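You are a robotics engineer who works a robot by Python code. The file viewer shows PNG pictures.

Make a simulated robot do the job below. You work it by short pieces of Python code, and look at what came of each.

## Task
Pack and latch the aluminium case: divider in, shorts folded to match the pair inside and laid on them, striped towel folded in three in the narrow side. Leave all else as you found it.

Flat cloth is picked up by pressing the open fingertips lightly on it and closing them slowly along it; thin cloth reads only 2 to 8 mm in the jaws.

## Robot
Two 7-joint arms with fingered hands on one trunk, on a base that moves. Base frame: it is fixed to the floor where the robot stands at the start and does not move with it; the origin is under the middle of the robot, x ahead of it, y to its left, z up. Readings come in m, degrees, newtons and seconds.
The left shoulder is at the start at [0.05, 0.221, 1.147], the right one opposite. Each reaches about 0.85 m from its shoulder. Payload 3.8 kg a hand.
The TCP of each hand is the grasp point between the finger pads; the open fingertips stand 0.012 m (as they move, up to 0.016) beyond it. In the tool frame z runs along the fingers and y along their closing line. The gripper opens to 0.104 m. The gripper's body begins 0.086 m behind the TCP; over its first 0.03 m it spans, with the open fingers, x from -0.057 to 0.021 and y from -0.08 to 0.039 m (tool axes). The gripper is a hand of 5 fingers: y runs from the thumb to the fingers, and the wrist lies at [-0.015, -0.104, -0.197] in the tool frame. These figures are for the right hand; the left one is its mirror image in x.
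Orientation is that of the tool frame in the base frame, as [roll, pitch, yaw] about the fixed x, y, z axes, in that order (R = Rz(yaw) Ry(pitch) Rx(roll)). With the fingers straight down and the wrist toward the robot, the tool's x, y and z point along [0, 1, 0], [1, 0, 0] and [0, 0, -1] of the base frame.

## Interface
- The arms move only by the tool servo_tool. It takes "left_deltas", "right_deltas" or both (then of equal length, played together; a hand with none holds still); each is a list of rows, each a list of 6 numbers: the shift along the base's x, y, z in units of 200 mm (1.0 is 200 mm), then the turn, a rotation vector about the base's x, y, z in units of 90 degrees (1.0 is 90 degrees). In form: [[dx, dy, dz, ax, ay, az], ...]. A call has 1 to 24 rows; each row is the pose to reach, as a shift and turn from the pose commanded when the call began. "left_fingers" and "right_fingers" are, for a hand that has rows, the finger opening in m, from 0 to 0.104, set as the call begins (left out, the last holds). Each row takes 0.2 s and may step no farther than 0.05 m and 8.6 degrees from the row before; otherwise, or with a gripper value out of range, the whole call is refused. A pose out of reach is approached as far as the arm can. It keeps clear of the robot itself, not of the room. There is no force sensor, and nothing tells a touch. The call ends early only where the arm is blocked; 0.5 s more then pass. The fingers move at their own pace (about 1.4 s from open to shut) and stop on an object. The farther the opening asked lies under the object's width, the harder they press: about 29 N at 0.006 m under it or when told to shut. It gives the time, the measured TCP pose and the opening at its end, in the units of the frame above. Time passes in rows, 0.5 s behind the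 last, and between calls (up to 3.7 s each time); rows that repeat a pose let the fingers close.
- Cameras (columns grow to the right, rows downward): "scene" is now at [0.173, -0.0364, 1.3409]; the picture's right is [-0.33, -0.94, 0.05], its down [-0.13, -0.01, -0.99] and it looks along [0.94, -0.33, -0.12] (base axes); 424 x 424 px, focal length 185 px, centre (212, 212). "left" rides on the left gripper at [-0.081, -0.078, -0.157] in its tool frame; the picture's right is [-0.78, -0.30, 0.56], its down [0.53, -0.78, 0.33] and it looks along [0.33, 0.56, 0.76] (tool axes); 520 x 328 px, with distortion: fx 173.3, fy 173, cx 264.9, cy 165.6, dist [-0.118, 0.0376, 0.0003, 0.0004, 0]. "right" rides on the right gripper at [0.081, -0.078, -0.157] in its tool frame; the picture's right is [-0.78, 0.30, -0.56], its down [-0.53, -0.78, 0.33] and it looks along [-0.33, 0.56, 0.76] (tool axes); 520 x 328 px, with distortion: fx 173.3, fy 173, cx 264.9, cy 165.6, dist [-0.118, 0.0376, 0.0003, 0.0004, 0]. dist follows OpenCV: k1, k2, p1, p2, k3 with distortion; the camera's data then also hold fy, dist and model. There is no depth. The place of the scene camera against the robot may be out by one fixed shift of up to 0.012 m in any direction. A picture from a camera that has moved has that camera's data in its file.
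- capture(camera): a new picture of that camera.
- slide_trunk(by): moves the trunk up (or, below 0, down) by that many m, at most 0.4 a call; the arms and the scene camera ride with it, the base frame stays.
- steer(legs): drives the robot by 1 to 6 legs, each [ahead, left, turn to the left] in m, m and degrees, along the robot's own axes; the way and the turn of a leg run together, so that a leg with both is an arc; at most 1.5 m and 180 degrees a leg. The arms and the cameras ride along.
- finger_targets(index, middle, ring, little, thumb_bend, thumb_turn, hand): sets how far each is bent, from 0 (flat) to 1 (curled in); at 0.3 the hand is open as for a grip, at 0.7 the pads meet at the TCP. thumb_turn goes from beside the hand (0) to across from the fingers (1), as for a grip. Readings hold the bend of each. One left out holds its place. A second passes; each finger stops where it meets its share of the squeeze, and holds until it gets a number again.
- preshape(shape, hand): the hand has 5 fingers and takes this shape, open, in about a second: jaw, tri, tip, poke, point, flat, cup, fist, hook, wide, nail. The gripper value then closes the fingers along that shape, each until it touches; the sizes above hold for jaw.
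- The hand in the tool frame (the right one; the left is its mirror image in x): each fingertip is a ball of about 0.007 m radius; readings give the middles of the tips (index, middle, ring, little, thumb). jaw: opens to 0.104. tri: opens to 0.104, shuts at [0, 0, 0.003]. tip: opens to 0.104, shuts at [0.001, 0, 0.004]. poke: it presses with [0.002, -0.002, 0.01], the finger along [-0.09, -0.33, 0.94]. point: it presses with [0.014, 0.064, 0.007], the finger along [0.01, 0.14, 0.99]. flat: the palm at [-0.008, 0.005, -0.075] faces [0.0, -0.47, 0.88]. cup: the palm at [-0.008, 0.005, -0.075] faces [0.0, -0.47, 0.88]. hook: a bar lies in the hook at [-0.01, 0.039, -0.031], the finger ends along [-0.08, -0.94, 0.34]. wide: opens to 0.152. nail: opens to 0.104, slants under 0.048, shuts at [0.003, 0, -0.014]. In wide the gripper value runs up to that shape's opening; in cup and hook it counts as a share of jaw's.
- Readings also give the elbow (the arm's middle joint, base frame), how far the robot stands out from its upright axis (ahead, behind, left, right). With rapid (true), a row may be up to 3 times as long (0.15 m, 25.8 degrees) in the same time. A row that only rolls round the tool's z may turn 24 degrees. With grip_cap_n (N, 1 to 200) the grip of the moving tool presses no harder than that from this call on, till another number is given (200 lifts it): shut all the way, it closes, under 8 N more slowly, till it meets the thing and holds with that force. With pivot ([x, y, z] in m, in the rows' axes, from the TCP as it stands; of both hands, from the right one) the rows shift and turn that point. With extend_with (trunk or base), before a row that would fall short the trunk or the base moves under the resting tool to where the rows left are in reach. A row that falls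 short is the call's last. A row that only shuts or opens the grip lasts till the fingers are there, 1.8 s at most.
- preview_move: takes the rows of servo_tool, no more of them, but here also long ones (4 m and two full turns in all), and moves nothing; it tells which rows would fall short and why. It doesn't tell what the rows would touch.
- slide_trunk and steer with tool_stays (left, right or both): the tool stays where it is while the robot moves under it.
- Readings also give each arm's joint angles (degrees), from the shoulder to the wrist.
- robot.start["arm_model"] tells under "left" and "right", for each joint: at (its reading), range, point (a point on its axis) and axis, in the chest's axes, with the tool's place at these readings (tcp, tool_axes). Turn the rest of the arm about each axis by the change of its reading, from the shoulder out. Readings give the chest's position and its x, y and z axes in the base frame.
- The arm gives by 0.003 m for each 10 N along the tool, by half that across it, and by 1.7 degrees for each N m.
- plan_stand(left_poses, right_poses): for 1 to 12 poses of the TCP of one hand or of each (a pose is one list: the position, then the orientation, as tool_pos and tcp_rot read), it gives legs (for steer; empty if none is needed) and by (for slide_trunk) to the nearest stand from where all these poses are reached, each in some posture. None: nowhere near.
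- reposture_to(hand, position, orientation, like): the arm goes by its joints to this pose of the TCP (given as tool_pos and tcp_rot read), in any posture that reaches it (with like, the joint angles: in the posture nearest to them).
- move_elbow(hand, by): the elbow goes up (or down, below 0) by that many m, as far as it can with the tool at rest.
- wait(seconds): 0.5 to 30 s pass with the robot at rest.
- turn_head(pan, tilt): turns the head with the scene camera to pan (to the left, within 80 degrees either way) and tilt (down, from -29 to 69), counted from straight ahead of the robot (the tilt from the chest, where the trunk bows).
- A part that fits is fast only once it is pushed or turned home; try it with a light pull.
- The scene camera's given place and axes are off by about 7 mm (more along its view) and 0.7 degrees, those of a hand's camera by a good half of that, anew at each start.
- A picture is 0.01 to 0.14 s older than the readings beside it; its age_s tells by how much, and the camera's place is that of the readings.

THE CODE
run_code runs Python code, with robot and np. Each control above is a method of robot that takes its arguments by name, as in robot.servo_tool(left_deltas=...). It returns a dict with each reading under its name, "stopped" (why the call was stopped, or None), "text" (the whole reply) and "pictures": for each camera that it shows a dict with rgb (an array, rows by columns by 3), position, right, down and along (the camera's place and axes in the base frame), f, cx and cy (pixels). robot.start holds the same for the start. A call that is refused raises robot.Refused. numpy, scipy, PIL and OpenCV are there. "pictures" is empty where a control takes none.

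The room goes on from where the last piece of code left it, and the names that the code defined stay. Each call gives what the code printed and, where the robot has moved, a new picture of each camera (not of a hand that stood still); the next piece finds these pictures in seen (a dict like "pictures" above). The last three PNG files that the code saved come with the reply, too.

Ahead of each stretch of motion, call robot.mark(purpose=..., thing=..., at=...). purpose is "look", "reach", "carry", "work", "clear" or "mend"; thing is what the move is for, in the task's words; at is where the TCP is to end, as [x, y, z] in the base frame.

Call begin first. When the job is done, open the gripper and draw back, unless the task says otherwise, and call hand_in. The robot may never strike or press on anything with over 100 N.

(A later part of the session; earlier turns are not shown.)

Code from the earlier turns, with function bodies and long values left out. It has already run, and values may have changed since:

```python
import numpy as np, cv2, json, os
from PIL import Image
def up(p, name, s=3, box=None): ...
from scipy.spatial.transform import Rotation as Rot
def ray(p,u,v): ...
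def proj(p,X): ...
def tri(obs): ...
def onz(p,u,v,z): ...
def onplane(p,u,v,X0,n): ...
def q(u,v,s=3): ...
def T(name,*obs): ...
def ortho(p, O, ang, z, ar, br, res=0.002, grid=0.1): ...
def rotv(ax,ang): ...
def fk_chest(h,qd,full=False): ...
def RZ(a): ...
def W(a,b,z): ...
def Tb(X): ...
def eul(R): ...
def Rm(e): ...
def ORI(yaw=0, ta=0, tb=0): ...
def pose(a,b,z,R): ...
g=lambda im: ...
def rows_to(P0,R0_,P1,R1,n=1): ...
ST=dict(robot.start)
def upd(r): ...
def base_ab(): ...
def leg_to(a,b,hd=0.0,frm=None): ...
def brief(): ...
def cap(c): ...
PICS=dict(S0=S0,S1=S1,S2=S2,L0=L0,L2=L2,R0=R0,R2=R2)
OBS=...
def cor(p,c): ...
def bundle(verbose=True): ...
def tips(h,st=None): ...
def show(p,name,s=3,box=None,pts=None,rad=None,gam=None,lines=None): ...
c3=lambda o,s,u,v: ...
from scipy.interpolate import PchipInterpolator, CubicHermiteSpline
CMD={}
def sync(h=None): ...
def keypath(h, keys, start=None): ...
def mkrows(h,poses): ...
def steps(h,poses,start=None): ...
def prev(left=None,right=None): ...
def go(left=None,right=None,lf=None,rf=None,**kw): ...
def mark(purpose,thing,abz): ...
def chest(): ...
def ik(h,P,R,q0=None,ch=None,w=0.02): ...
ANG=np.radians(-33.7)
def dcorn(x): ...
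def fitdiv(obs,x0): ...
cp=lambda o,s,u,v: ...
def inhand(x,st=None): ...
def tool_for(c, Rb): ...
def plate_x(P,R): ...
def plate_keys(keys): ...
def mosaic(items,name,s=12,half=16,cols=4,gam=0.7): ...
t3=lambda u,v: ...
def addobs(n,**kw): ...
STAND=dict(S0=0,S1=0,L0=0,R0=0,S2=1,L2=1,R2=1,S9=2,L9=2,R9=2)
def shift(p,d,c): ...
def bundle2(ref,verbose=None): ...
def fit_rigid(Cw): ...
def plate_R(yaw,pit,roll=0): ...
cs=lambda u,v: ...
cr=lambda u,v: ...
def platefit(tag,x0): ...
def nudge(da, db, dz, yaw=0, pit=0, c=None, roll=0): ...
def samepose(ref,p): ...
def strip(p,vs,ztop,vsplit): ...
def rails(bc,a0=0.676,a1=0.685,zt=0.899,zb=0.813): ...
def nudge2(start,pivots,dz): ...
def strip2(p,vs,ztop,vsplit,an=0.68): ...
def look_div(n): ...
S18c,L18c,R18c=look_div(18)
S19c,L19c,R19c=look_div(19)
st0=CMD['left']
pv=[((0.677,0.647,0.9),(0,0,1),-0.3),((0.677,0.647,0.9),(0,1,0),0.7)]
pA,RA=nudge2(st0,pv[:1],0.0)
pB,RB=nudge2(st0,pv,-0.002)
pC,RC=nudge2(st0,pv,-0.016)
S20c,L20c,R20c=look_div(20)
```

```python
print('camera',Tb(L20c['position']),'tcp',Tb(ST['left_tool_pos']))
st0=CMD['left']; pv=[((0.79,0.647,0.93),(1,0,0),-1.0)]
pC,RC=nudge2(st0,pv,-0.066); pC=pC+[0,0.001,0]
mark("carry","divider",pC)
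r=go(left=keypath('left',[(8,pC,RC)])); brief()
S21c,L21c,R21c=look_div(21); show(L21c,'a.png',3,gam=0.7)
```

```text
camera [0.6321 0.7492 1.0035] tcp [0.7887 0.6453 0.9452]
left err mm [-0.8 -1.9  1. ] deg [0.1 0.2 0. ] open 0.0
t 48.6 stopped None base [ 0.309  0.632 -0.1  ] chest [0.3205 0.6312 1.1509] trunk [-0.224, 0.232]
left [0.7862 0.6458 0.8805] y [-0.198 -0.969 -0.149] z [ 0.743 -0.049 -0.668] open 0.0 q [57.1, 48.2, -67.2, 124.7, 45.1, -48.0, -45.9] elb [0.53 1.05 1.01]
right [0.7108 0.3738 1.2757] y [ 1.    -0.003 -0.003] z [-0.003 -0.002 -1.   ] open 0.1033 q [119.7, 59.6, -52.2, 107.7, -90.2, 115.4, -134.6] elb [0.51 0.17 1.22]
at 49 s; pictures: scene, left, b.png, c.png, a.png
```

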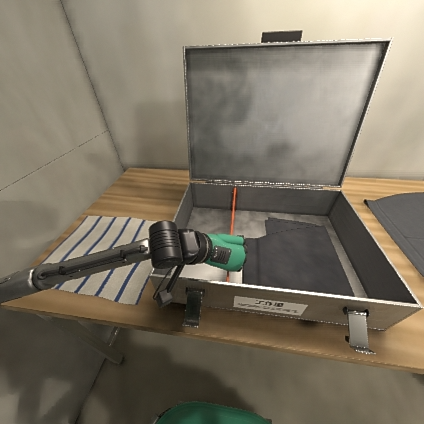

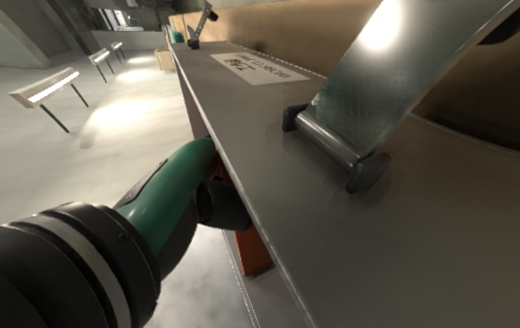

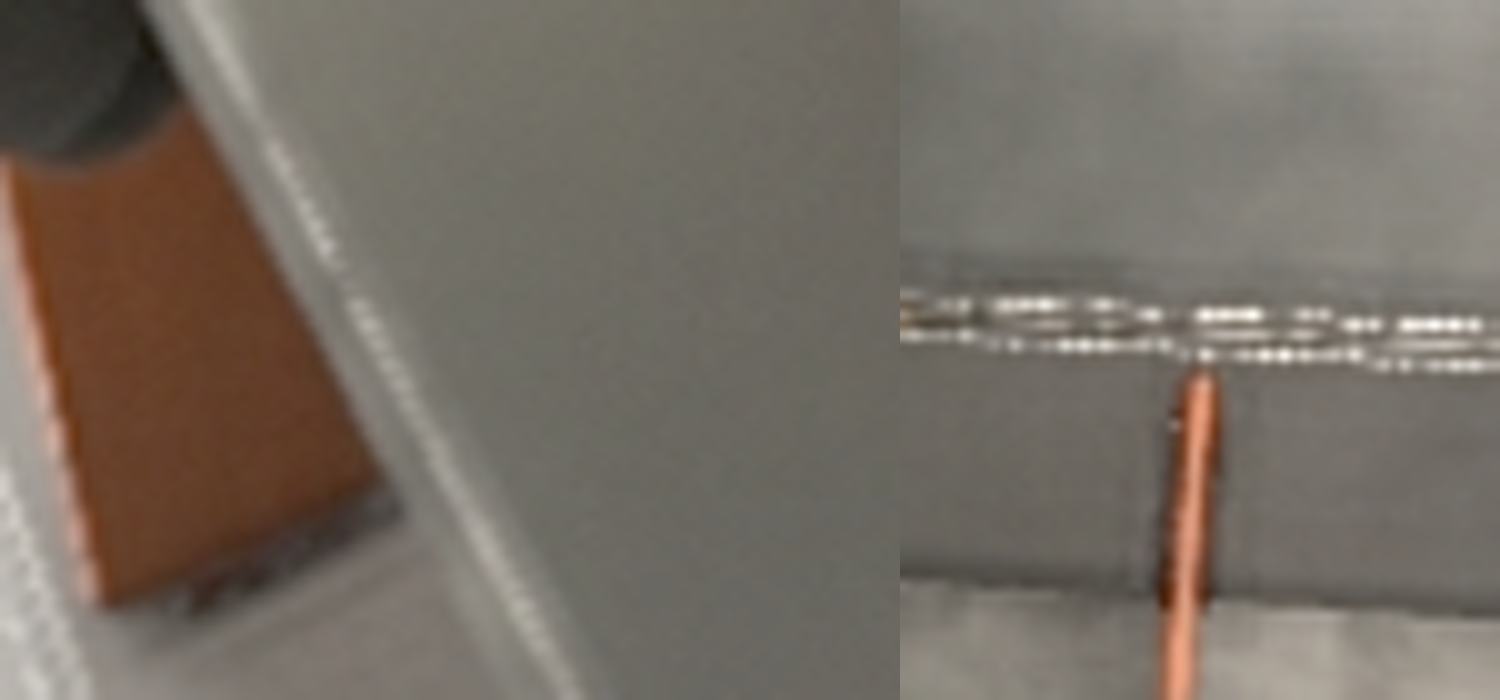

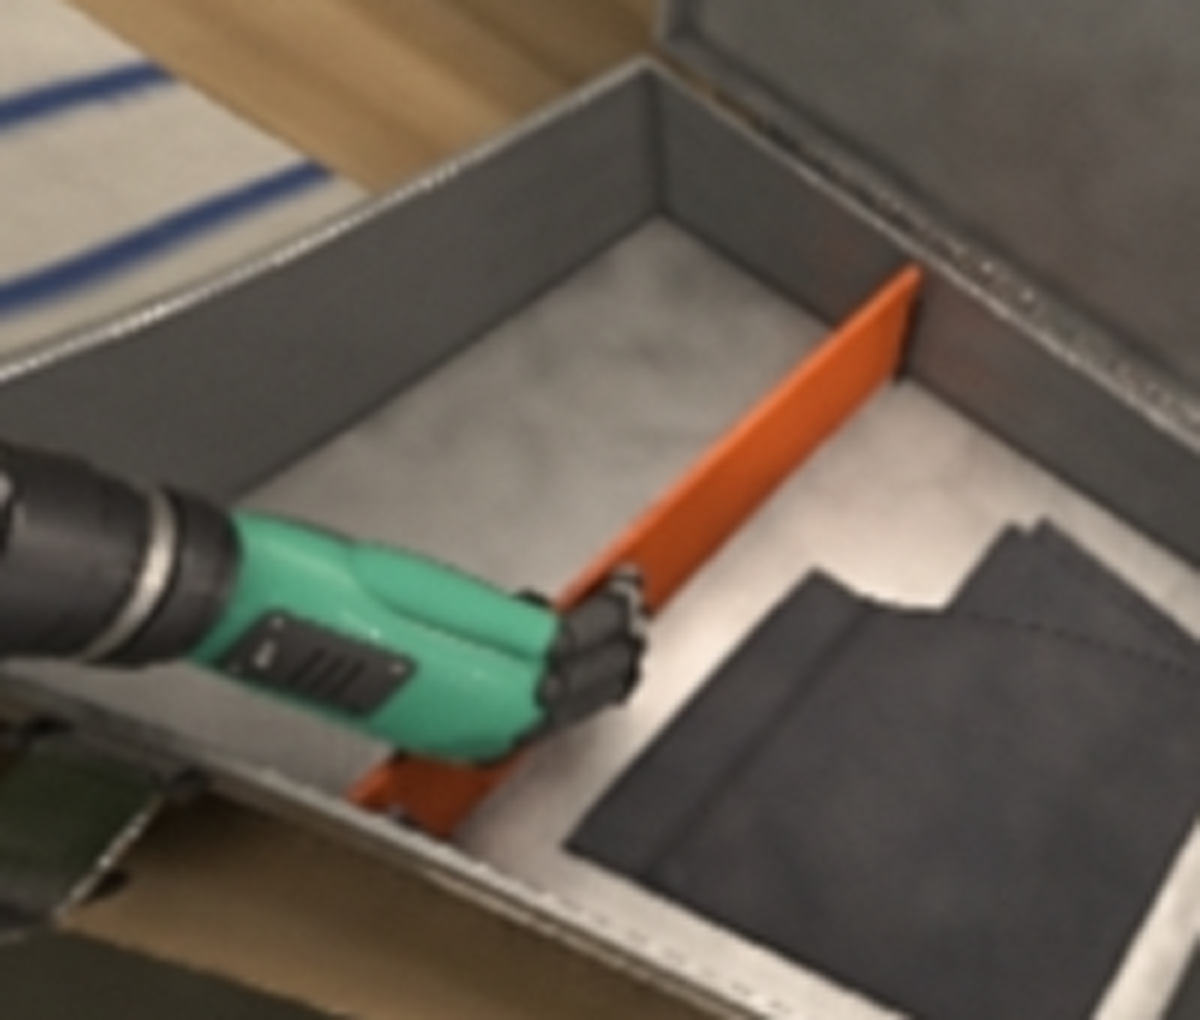

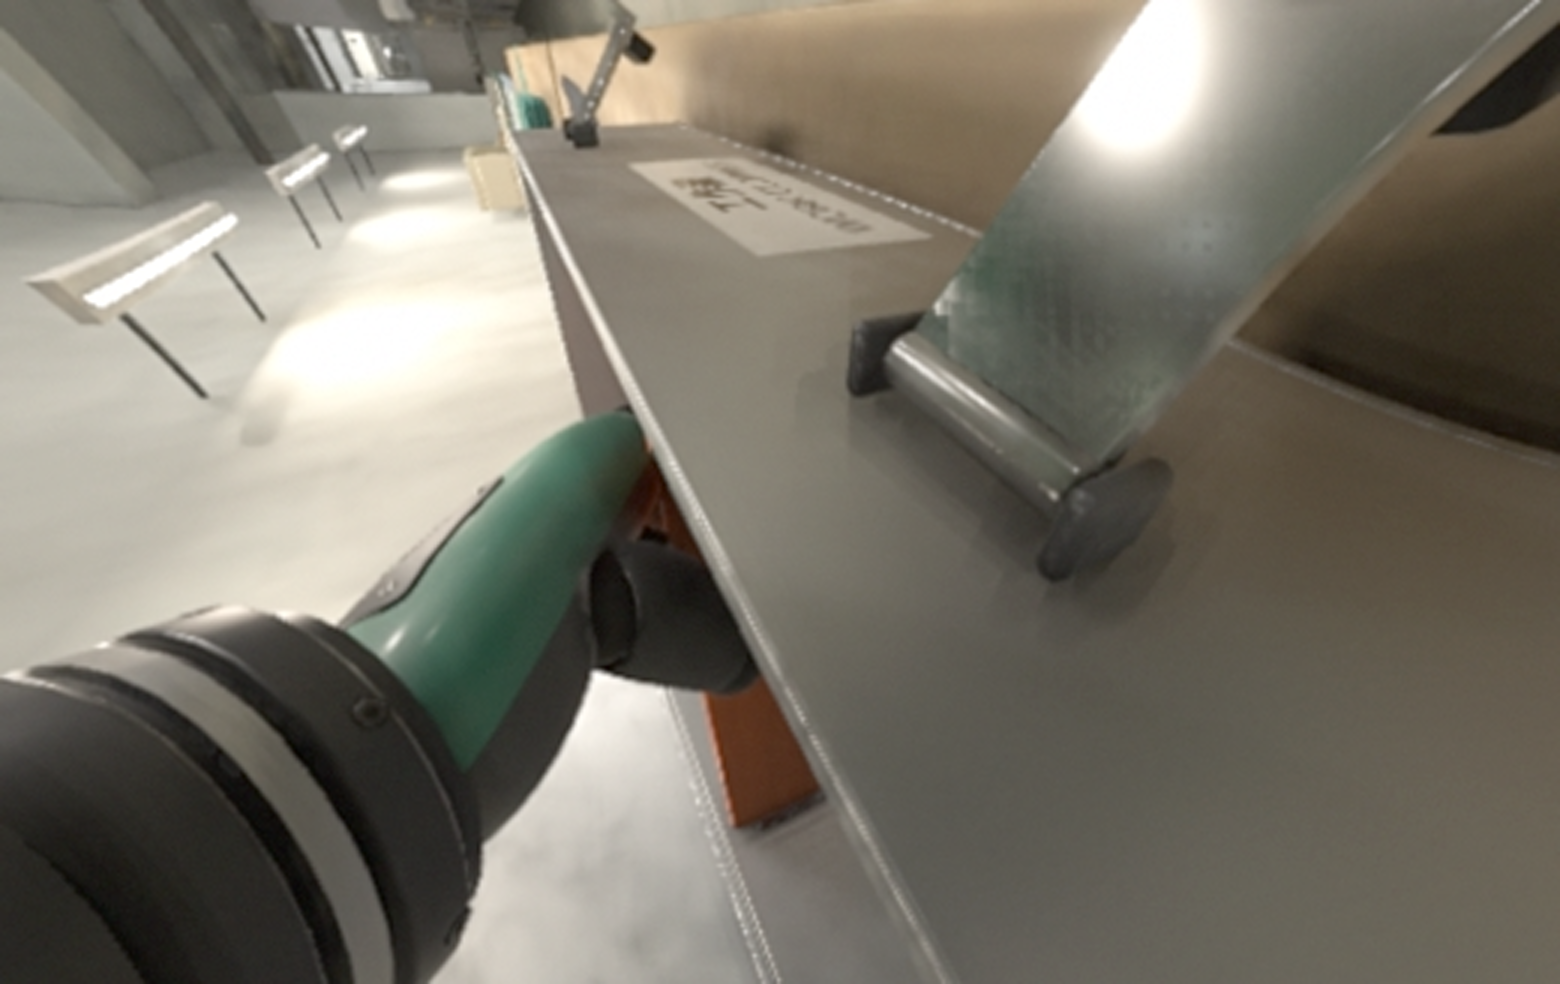

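```python
pC,RC=nudge2(CMD['left'],[],-0.007)
mark("work","divider",pC)
r=go(left=keypath('left',[(2,pC,RC)])); print(Tb(ST['left_tool_pos']))
S22c,L22c,R22c=look_div(22)
```

```text
left err mm [-1.9 -0.5  2.1] deg [ 0.1 -0.1  0.1] open 0.0
[0.7851 0.6472 0.8746]
at 49 s; pictures: scene, left, a.png, b.png, c.png
```

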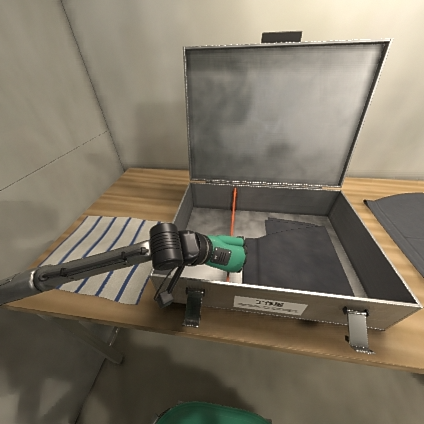

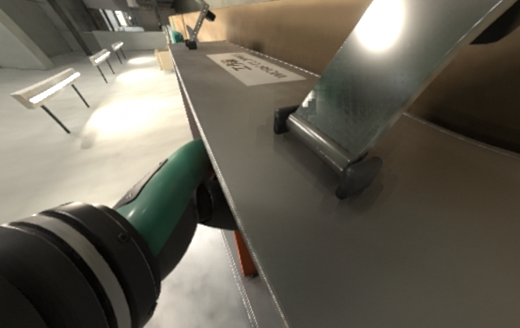

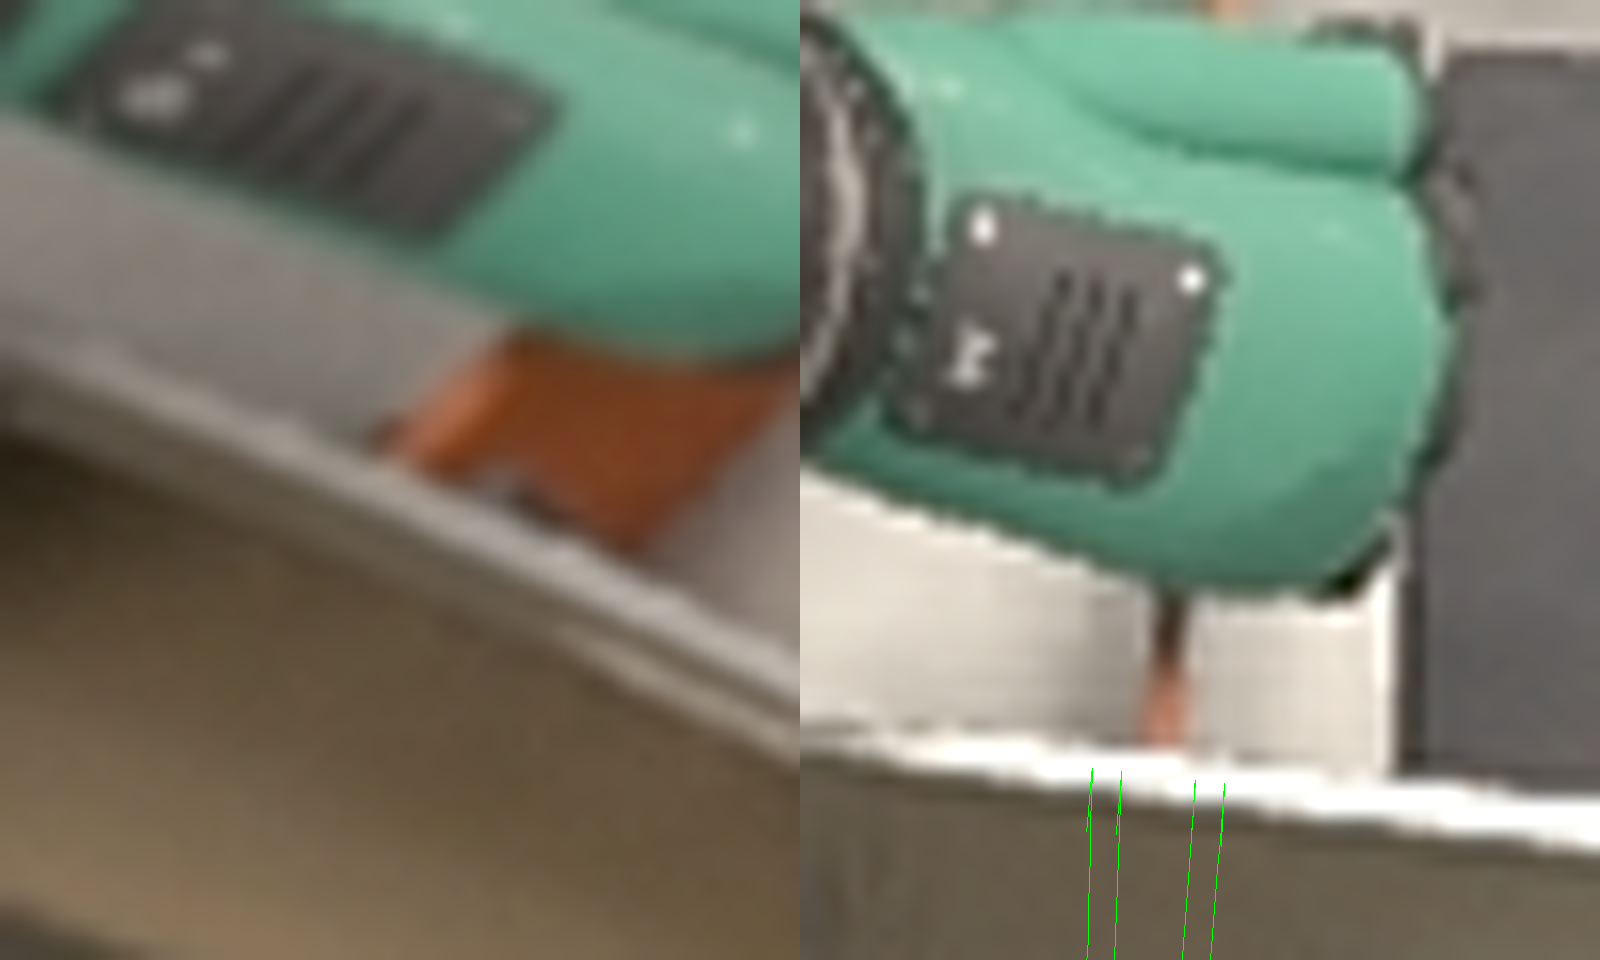

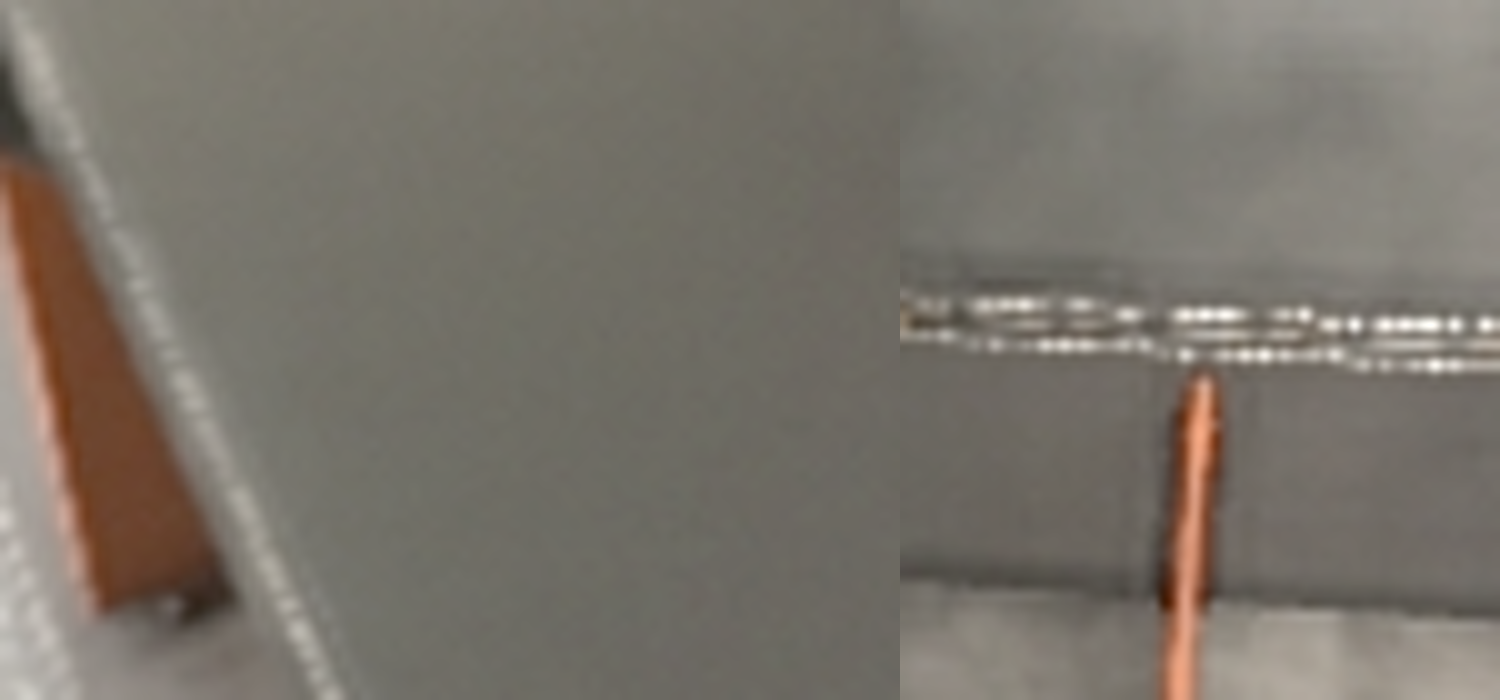

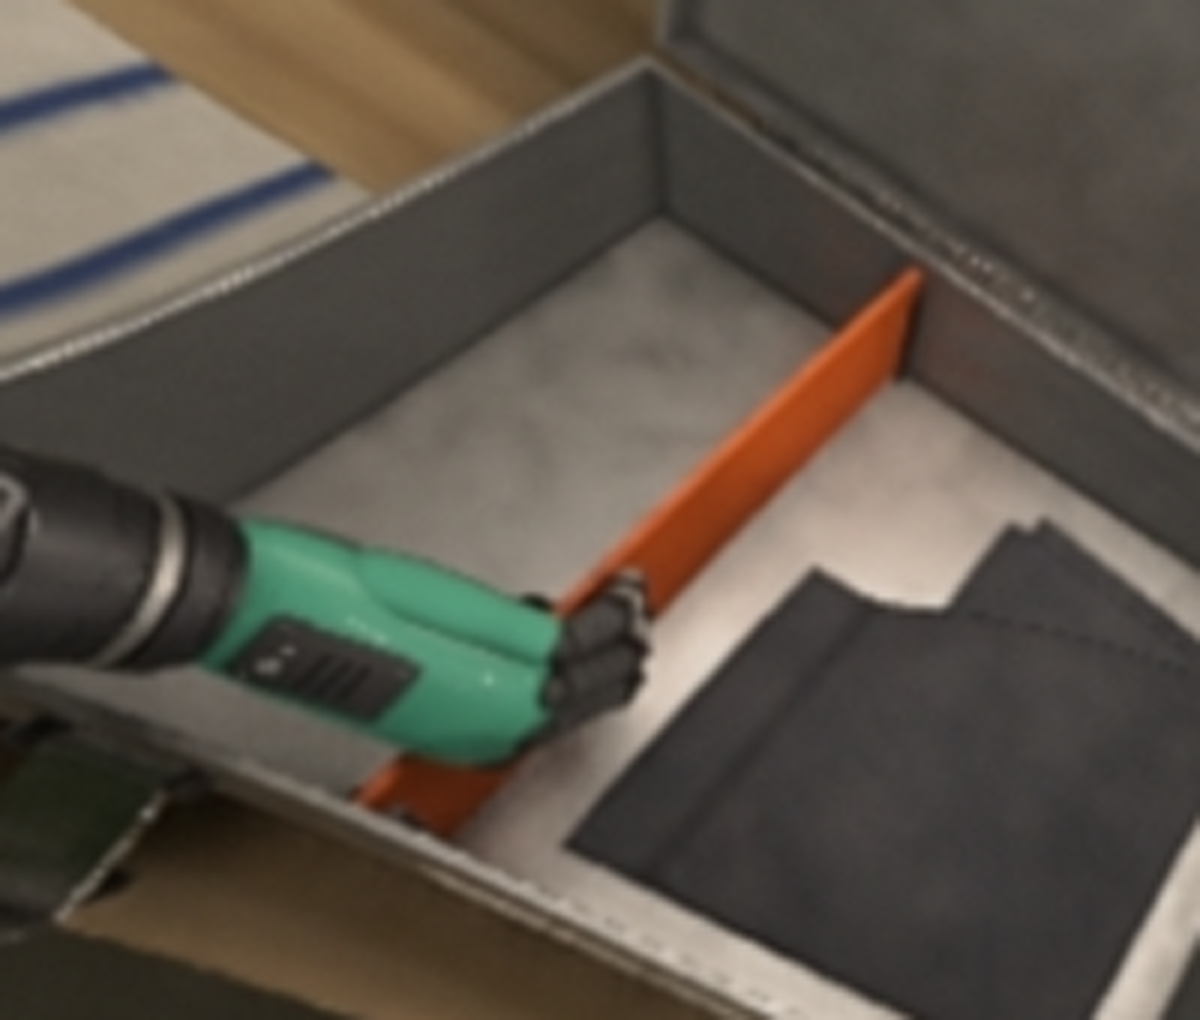

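```python
P0=Tb(CMD['left'][0]); R0_=CMD['left'][1]
mark("clear","divider",(0.84,0.85,1.04))
r=go(left=keypath('left',[(2,P0+[0,0,0.002],R0_)]),lf=0.03); print(ST['left_fingertips'])
pl=keypath('left',[(4,P0+[-0.002,0.002,0.075],R0_),(10,(0.80,0.73,1.02),Rot.from_rotvec(0.5*Rot.from_matrix(ORI()@R0_.T).as_rotvec()).as_matrix()@R0_),(18,(0.84,0.85,1.04),ORI())])
pr=keypath('right',[(4,Tb(CMD['right'][0])+[0.01,0,-0.02],None),(18,(0.80,0.42,1.05),ORI())])
prev(left=pl,right=pr)
r=go(left=pl,right=pr,lf=0.046,rf=0.046); brief(); print(ST['left_fingertips'],ST['right_fingertips'])
S23,L23,R23=cap('scene'),cap('left'),cap('right')
up(S23,'a.png',3); up(R23,'b.png',3); up(L23,'c.png',3)
```

```text
left err mm [ 0.5 -0.2  0.6] deg [ 0.  -0.1  0. ] open 0.0074
[[-0.0039, 0.0119, 0.0045], [0.0133, 0.0085, 0.0033], [0.0274, 0.0057, 0.0007], [0.0429, 0.007, -0.0122], [-0.0001, -0.0118, 0.0022]]
left steps (np.float64(0.0213), np.float64(12.45))
right steps (np.float64(0.0211), np.float64(0.03))
every row is in reach
Traceback (most recent call last):
  File "code50", line 8, in <module>
    r=go(left=pl,right=pr,lf=0.046,rf=0.046); brief(); print(ST['left_fingertips'],ST['right_fingertips'])
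  File "code12", line 43, in go
    r=upd(robot.servo_tool(**kw))
          ~~~~~~~~~~~~~~~~^^^^^^
Refused: row 7 steps farther than a row can; nothing moved
at 50 s; pictures: scene, left
```

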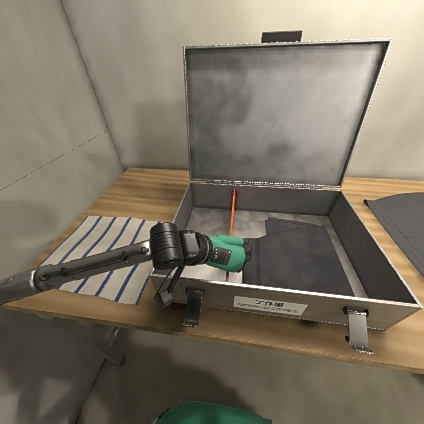

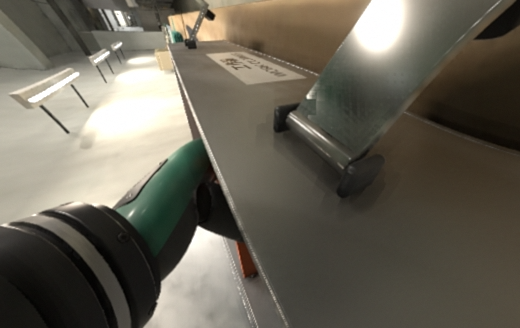

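```python
def auto(h,wps,v=0.04,w=7.8,n=None,start=None,ease=1.0):
    # wps: [(abz, R or None)]; a smooth curve through them, timed by its length
    P0,R0_=start or CMD[h]; Y=[np.r_[Tb(P0),0,0,0]]; Rl=R0_
    for p,R in wps:
        Rl=Rl if R is None else R; Y.append(np.r_[np.array(p,float),Rot.from_matrix(Rl@R0_.T).as_rotvec()])
    Y=np.array(Y); m=lambda D:np.maximum(np.linalg.norm(D[:,:3],axis=1)/v,np.degrees(np.linalg.norm(D[:,3:],axis=1))/w)
    t=np.r_[0,np.cumsum(np.maximum(m(np.diff(Y,axis=0)),1e-3))]
    f=PchipInterpolator(t,Y); tt=np.linspace(0,t[-1],400); s=np.r_[0,np.cumsum(m(np.diff(f(tt),axis=0))+1e-9)]
    n=n or max(2,int(np.ceil(s[-1]+ease)))
    sp=np.ones(n)
    if n>=3 and ease: sp[0]=sp[-1]=0.5
    ss=np.cumsum(sp)/sp.sum()*s[-1]
    return [(W(*y[:3]),Rot.from_rotvec(y[3:]).as_matrix()@R0_) for y in f(np.interp(ss,s,tt))]
P0=Tb(CMD['left'][0]); R0_=CMD['left'][1]
pl=auto('left',[(P0+[-0.002,0.002,0.075],R0_),((0.84,0.85,1.04),ORI())],v=0.03)
pr=auto('right',[((0.80,0.42,1.05),ORI())],n=len(pl)); print(len(pl))
prev(left=pl,right=pr)
print(robot.wait.__doc__ if hasattr(robot.wait,'__doc__') else '')
mark("clear","divider",(0.84,0.85,1.04))
r=go(left=pl,right=pr,lf=0.046,rf=0.046); brief(); print(ST['left_fingertips'],ST['right_fingertips'])
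S23,L23,R23=cap('scene'),cap('left'),cap('right')
up(S23,'a.png',3); up(R23,'b.png',3); up(L23,'c.png',3)
```

```text
19
left steps (np.float64(0.0291), np.float64(7.57))
right steps (np.float64(0.0137), np.float64(0.02))
every row is in reach
None
left err mm [ 2.4 -2.5 -0.2] deg [ 0.2  0.1 -0.1] open 0.0456
right err mm [-1.1 -0.5 -0.8] deg [-0.1  0.2 -0.2] open 0.0457
t 54.8 stopped None base [ 0.309  0.632 -0.1  ] chest [0.3197 0.6332 1.1508] trunk [-0.224, 0.232]
left [0.8424 0.8475 1.0398] y [ 1.    -0.002 -0.002] z [-0.002  0.003 -1.   ] open 0.0456 q [69.7, 52.3, -40.1, 114.1, 55.1, -95.6, 43.3] elb [0.54 1.07 1.07]
right [0.7989 0.4195 1.0492] y [ 1.    -0.003 -0.003] z [-0.003 -0.002 -1.   ] open 0.0457 q [99.9, 66.5, -73.5, 122.7, -110.1, 83.9, -124.8] elb [0.5  0.16 1.16]
[[-0.006, 0.0305, 0.0038], [0.0118, 0.0295, 0.004], [0.028, 0.0299, 0.0], [0.0435, 0.0328, -0.0123], [0.0, -0.0306, 0.0033]] [[0.006, 0.0301, 0.0039], [-0.011, 0.0303, 0.0035], [-0.0269, 0.0299, -0.0006], [-0.0422, 0.0323, -0.0119], [-0.0005, -0.0307, 0.0032]]
at 55 s; pictures: scene, right, left, a.png, b.png, c.png
```

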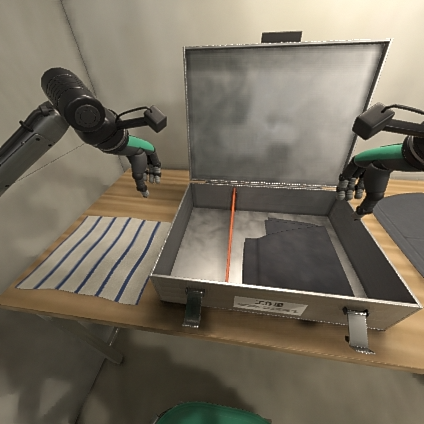

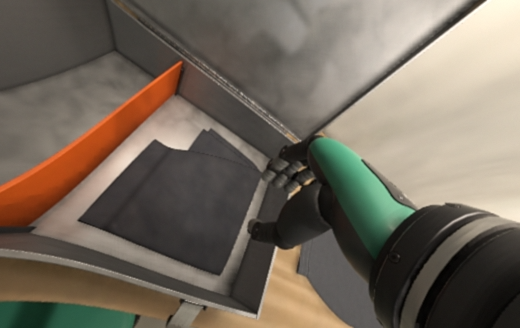

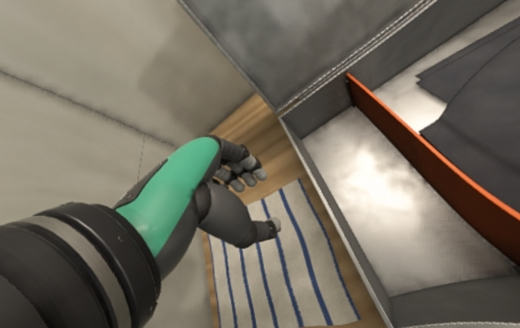

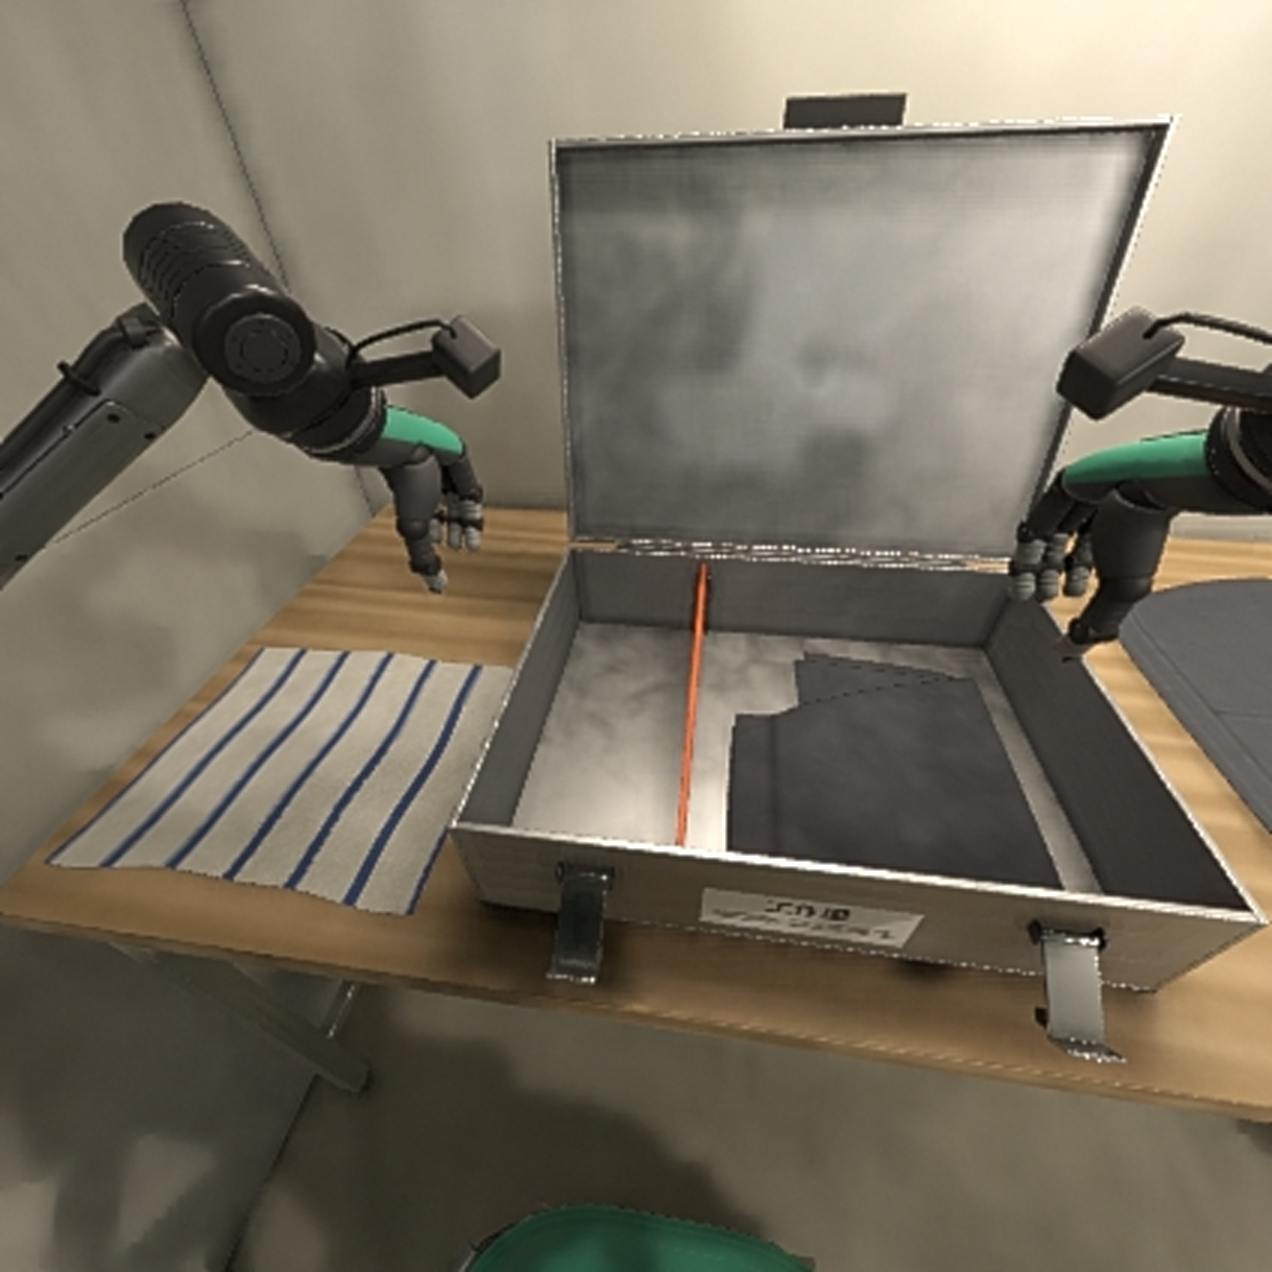

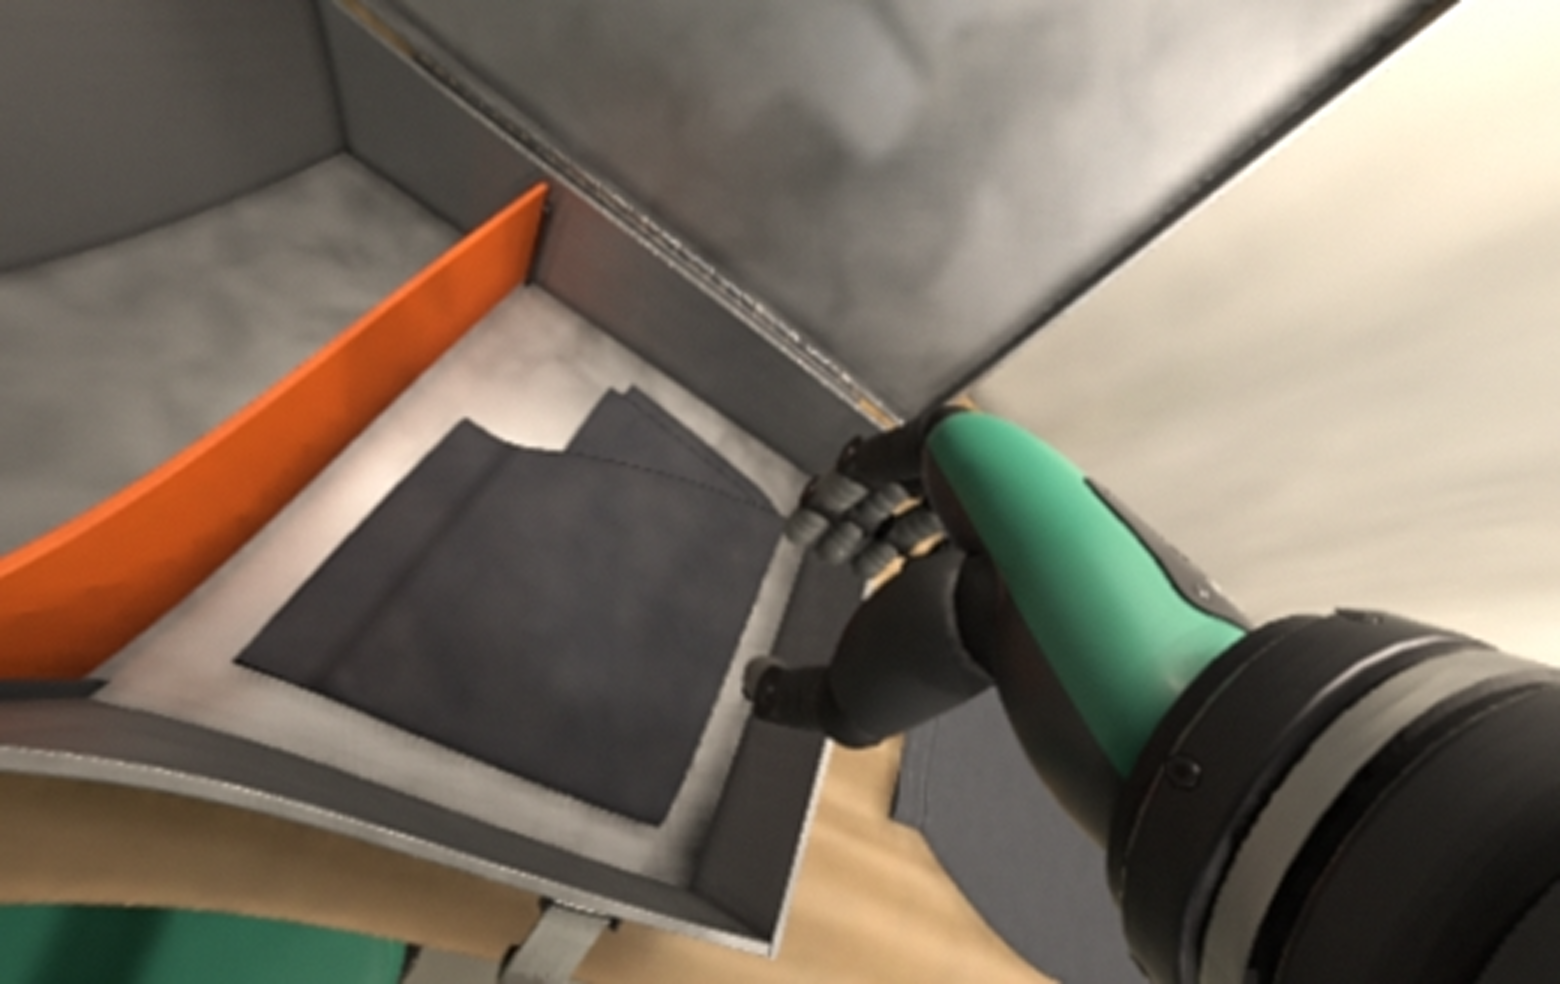

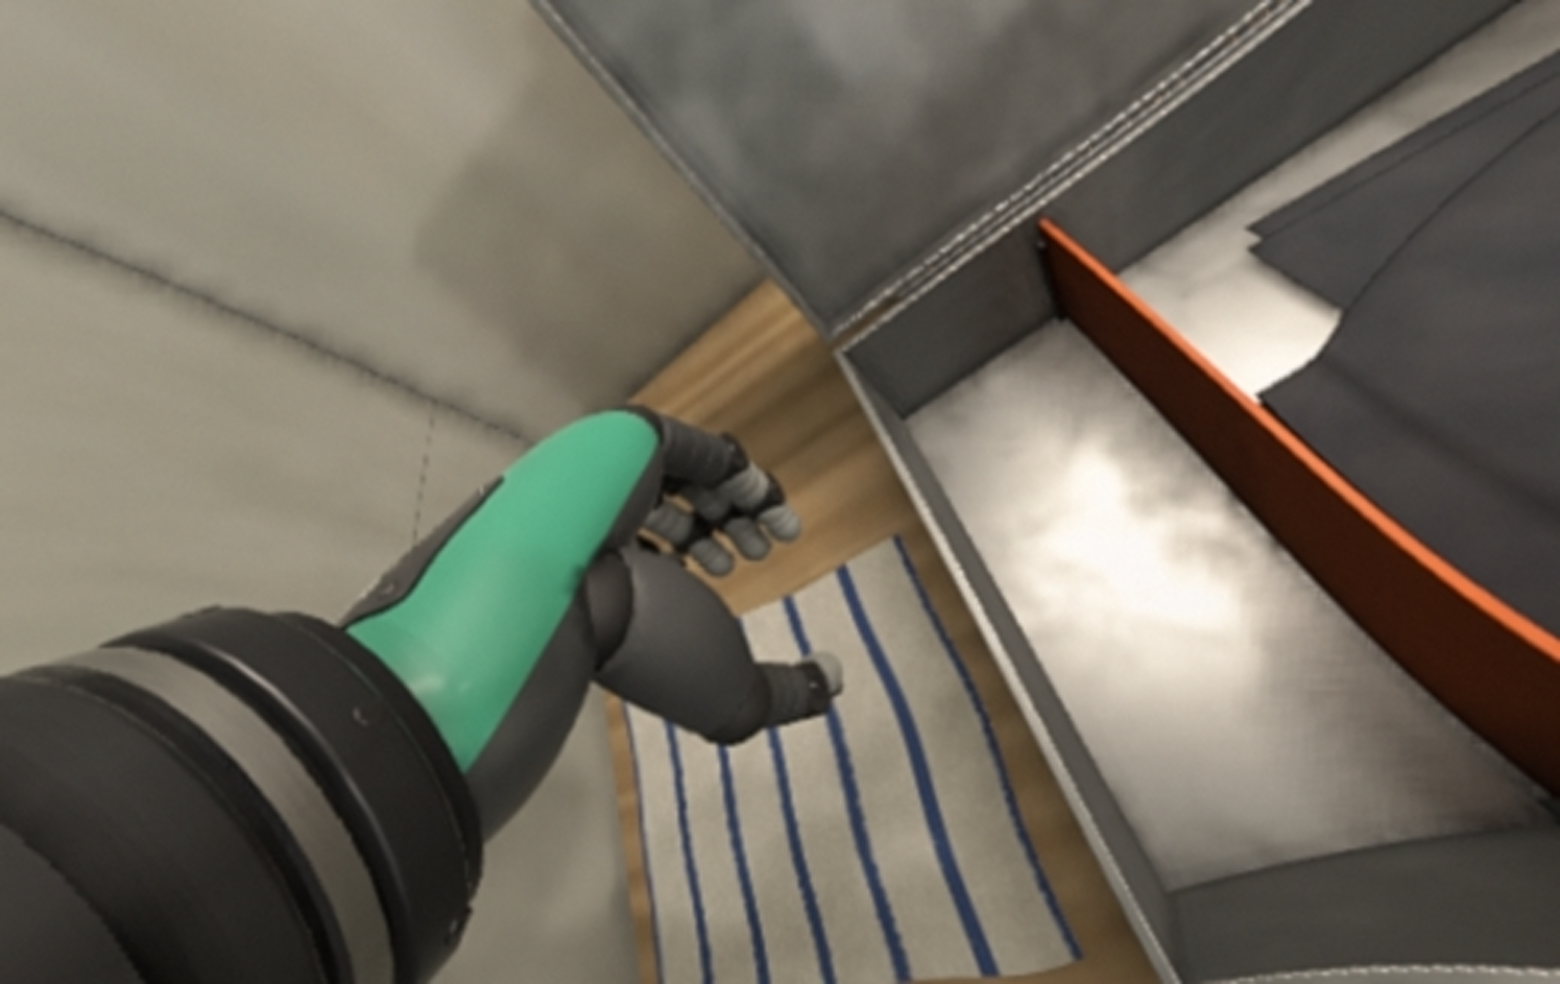

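```python
PICS.update(S23=S23,L23=L23,R23=R23); STAND.update(S23=2,L23=2,R23=2)
for k in [k for k in OBS if k.startswith('d10')]: pass
OBS['floor_bl'].pop('L9',None)
OBS['floor_bl'].update(S23=(580,621),R23=(345,151),L23=(905,417))
OBS['c_blt'].update(S23=(570,549),L23=(836,351)); OBS['c_frt'].update(R23=(773,957),S23=t3(423,307.6)); OBS['c_flt'].update(S23=t3(149.8,275.8))
OBS['p_wfar'].update(S23=(735,714),R23=(467,417),L23=(1257,396)); OBS['p_hem_far'].update(S23=(805,654),R23=(633,385),L23=(1247,229))
OBS['p_wnear'].update(R23=(233,661)); OBS['p_fold_near'].update(R23=(662,827)); OBS['w_near'].update(R23=(891,818))
OBS['div_ft']=dict(S23=(704,564),R23=(545,183),L23=(1043,218))
OBS['t_nr']=dict(S23=(414,913),L23=(1082,960),S9=(414,913),L9=(1153,846),S1=(240,633))
OBS['t_nl']=dict(S23=(46,863),S1=(88,592)); OBS['t_fl']=dict(S23=(262,648),S1=(250,530),S0=(166,818),L0=(655,305))
OBS['t_f5']=dict(S23=(477,665),L23=(842,567)); OBS['t_f4']=dict(S23=(434,660),L23=(786,597)); OBS['t_n5']=dict(S23=(351,906),L23=(989,976),L9=(1228,947))
OBS['tab_BL']=dict(S23=(387,505),L23=(630,400),S1=(370,477))
PT,PC=bundle2(2,[k for k in OBS if k[0] in 'cptfwh' or k=='div_ft'])
im1=ortho(PC['R23'],(0,0),ANG,0.82,(0.66,1.06),(0.28,0.68),0.0005,0.05)
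Image.fromarray(im1).save('a.png')
im1=ortho(PC['S23'],(0,0),ANG,0.808,(0.60,1.02),(0.8,1.3),0.0007,0.05); im2=ortho(PC['L23'],(0,0),ANG,0.808,(0.60,1.02),(0.8,1.3),0.0007,0.05)
Image.fromarray(np.hstack([im1,im2])).save('b.png')
Image.fromarray(ortho(PC['R2'],(0,0),ANG,0.808,(0.58,1.34),(-0.42,0.2),0.0007,0.05)).save('c.png')
```

```text
S [-0.5292 -0.2418  0.1998] [ 0.0045 -0.0042  0.0011]
L [-0.184   0.4077 -0.2225] [-0.0002 -0.0005 -0.0023]
R [ 0.1902 -0.0359  0.3503] [-0.0004  0.0018 -0.0011]
cloth z 0.8071135749954459 cost 733.8602829535014 stands [[-0.0005  0.0004 -0.001 ]
 [-0.0011  0.0026 -0.0019]
 [-0.      0.      0.    ]]
w_near [0.7681 0.1219 0.8075] S0:0.0 L0:0.5 R0:0.7 S1:0.2 S2:0.5 L2:0.6 R2:0.3 R23:0.3
w_far [1.1624 0.1204 0.8072] S0:0.5 S1:0.4 S2:0.4 L2:0.5 R2:0.4 S9:0.3
h_far_out [ 1.277  -0.3597  0.8073] S0:0.3 S1:0.2 S2:0.4 L2:0.3 R2:0.6
h_far_in [ 0.9947 -0.3545  0.8069] S0:0.6 S1:0.4 S2:0.1 L2:0.2 R2:0.2
h_near_in [ 0.9241 -0.3551  0.8062] S0:0.8 S1:1.0 S2:0.2 L2:0.4 R2:0.7
h_near_out [ 0.6473 -0.3542  0.8074] S1:0.5 R0:0.1 R2:0.4 R9:0.0
crotch [ 0.9615 -0.1668  0.8067] S0:0.7 S1:1.3 S2:0.2 L2:1.5 R2:0.2
c_frt [0.6675 0.2968 0.9257] S0:0.9 L0:0.1 R0:0.3 S1:0.5 S2:0.9 L2:0.6 S9:0.2 R9:0.3 L9:0.4 L10:0.4 S10:0.1 R10:0.5 R23:0.5 S23:0.1
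c_flt [0.6694 0.8105 0.9217] S0:0.8 L0:0.9 R0:0.7 S1:0.6 S9:0.3 L9:0.8 S10:0.3 S23:1.1
c_blt [1.0514 0.8117 0.921 ] S0:0.9 L0:0.5 R0:0.5 S1:0.4 S2:0.2 L9:0.9 R10:0.6 S23:0.4 L23:1.6
c_brt [1.0467 0.2949 0.9239] S0:0.8 L0:1.0 R0:1.9 S1:1.2 S2:0.1 L2:0.2 R2:0.4 S9:0.4 R9:0.6 S10:0.3 R10:0.6
c_frb [0.6672 0.296  0.8081] S0:0.6 L0:0.6 R0:0.8 S1:0.5 S2:0.8 L2:0.9
c_brb [1.0432 0.2928 0.8042] S0:0.2 S1:0.2 S2:0.4 R2:0.1 L2:0.0
p_wfar [0.8946 0.6018 0.8183] L0:0.2 R0:1.1 S2:1.1 L2:0.4 S0:0.8 S9:0.1 R9:0.3 S10:0.1 R10:0.4 L10:0.7 S23:0.3 R23:1.4 L23:0.7
tab_FR [ 0.6048 -0.5234  0.8027] R0:0.0 R2:0.0
tab_BR [ 1.3637 -0.5359  0.7957] S0:0.8 S1:0.6 S2:0.3 L2:0.3
p_fold_far [0.9754 0.3315 0.8183] S9:0.7 R9:0.4 L0:0.7
p_hem_far [1.0107 0.5162 0.811 ] S9:0.3 R9:0.4 S2:0.5 S23:0.4 R23:0.2 L23:0.3
p_wnear [0.7036 0.606  0.8203] R9:0.2 L2:0.1 R10:0.3 R23:0.2
p_fold_near [0.7039 0.3452 0.8343] R9:0.1 L2:0.4 R23:0.3
floor_bl [1.0429 0.8065 0.8134] R10:0.3 L10:0.1 S2:0.4 L0:0.3 R0:0.8 S23:0.1 R23:0.6 L23:0.5
div_ft [1.0418 0.647  0.9153] S23:0.3 R23:0.3 L23:0.4
t_nr [0.7066 0.8255 1.0005] S23:65.7 L23:0.6 S9:66.5 L9:52.1 S1:42.8
t_nl [0.6583 1.2278 0.8018] S23:0.1 S1:0.1
t_fl [0.9605 1.2217 0.8   ] S23:0.1 S1:1.6 S0:1.3 L0:0.4
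t_f5 [0.9551 0.9217 0.8042] S23:0.4 L23:0.3
t_f4 [0.9588 0.9842 0.8036] S23:1.3 L23:0.5
t_n5 [0.7204 0.8597 1.034 ] S23:81.6 L23:21.7 L9:0.5
tab_BL [1.2215 1.0755 0.8779] S23:14.8 L23:7.9 S1:3.2
at 55 s; pictures: a.png, b.png, c.png
```

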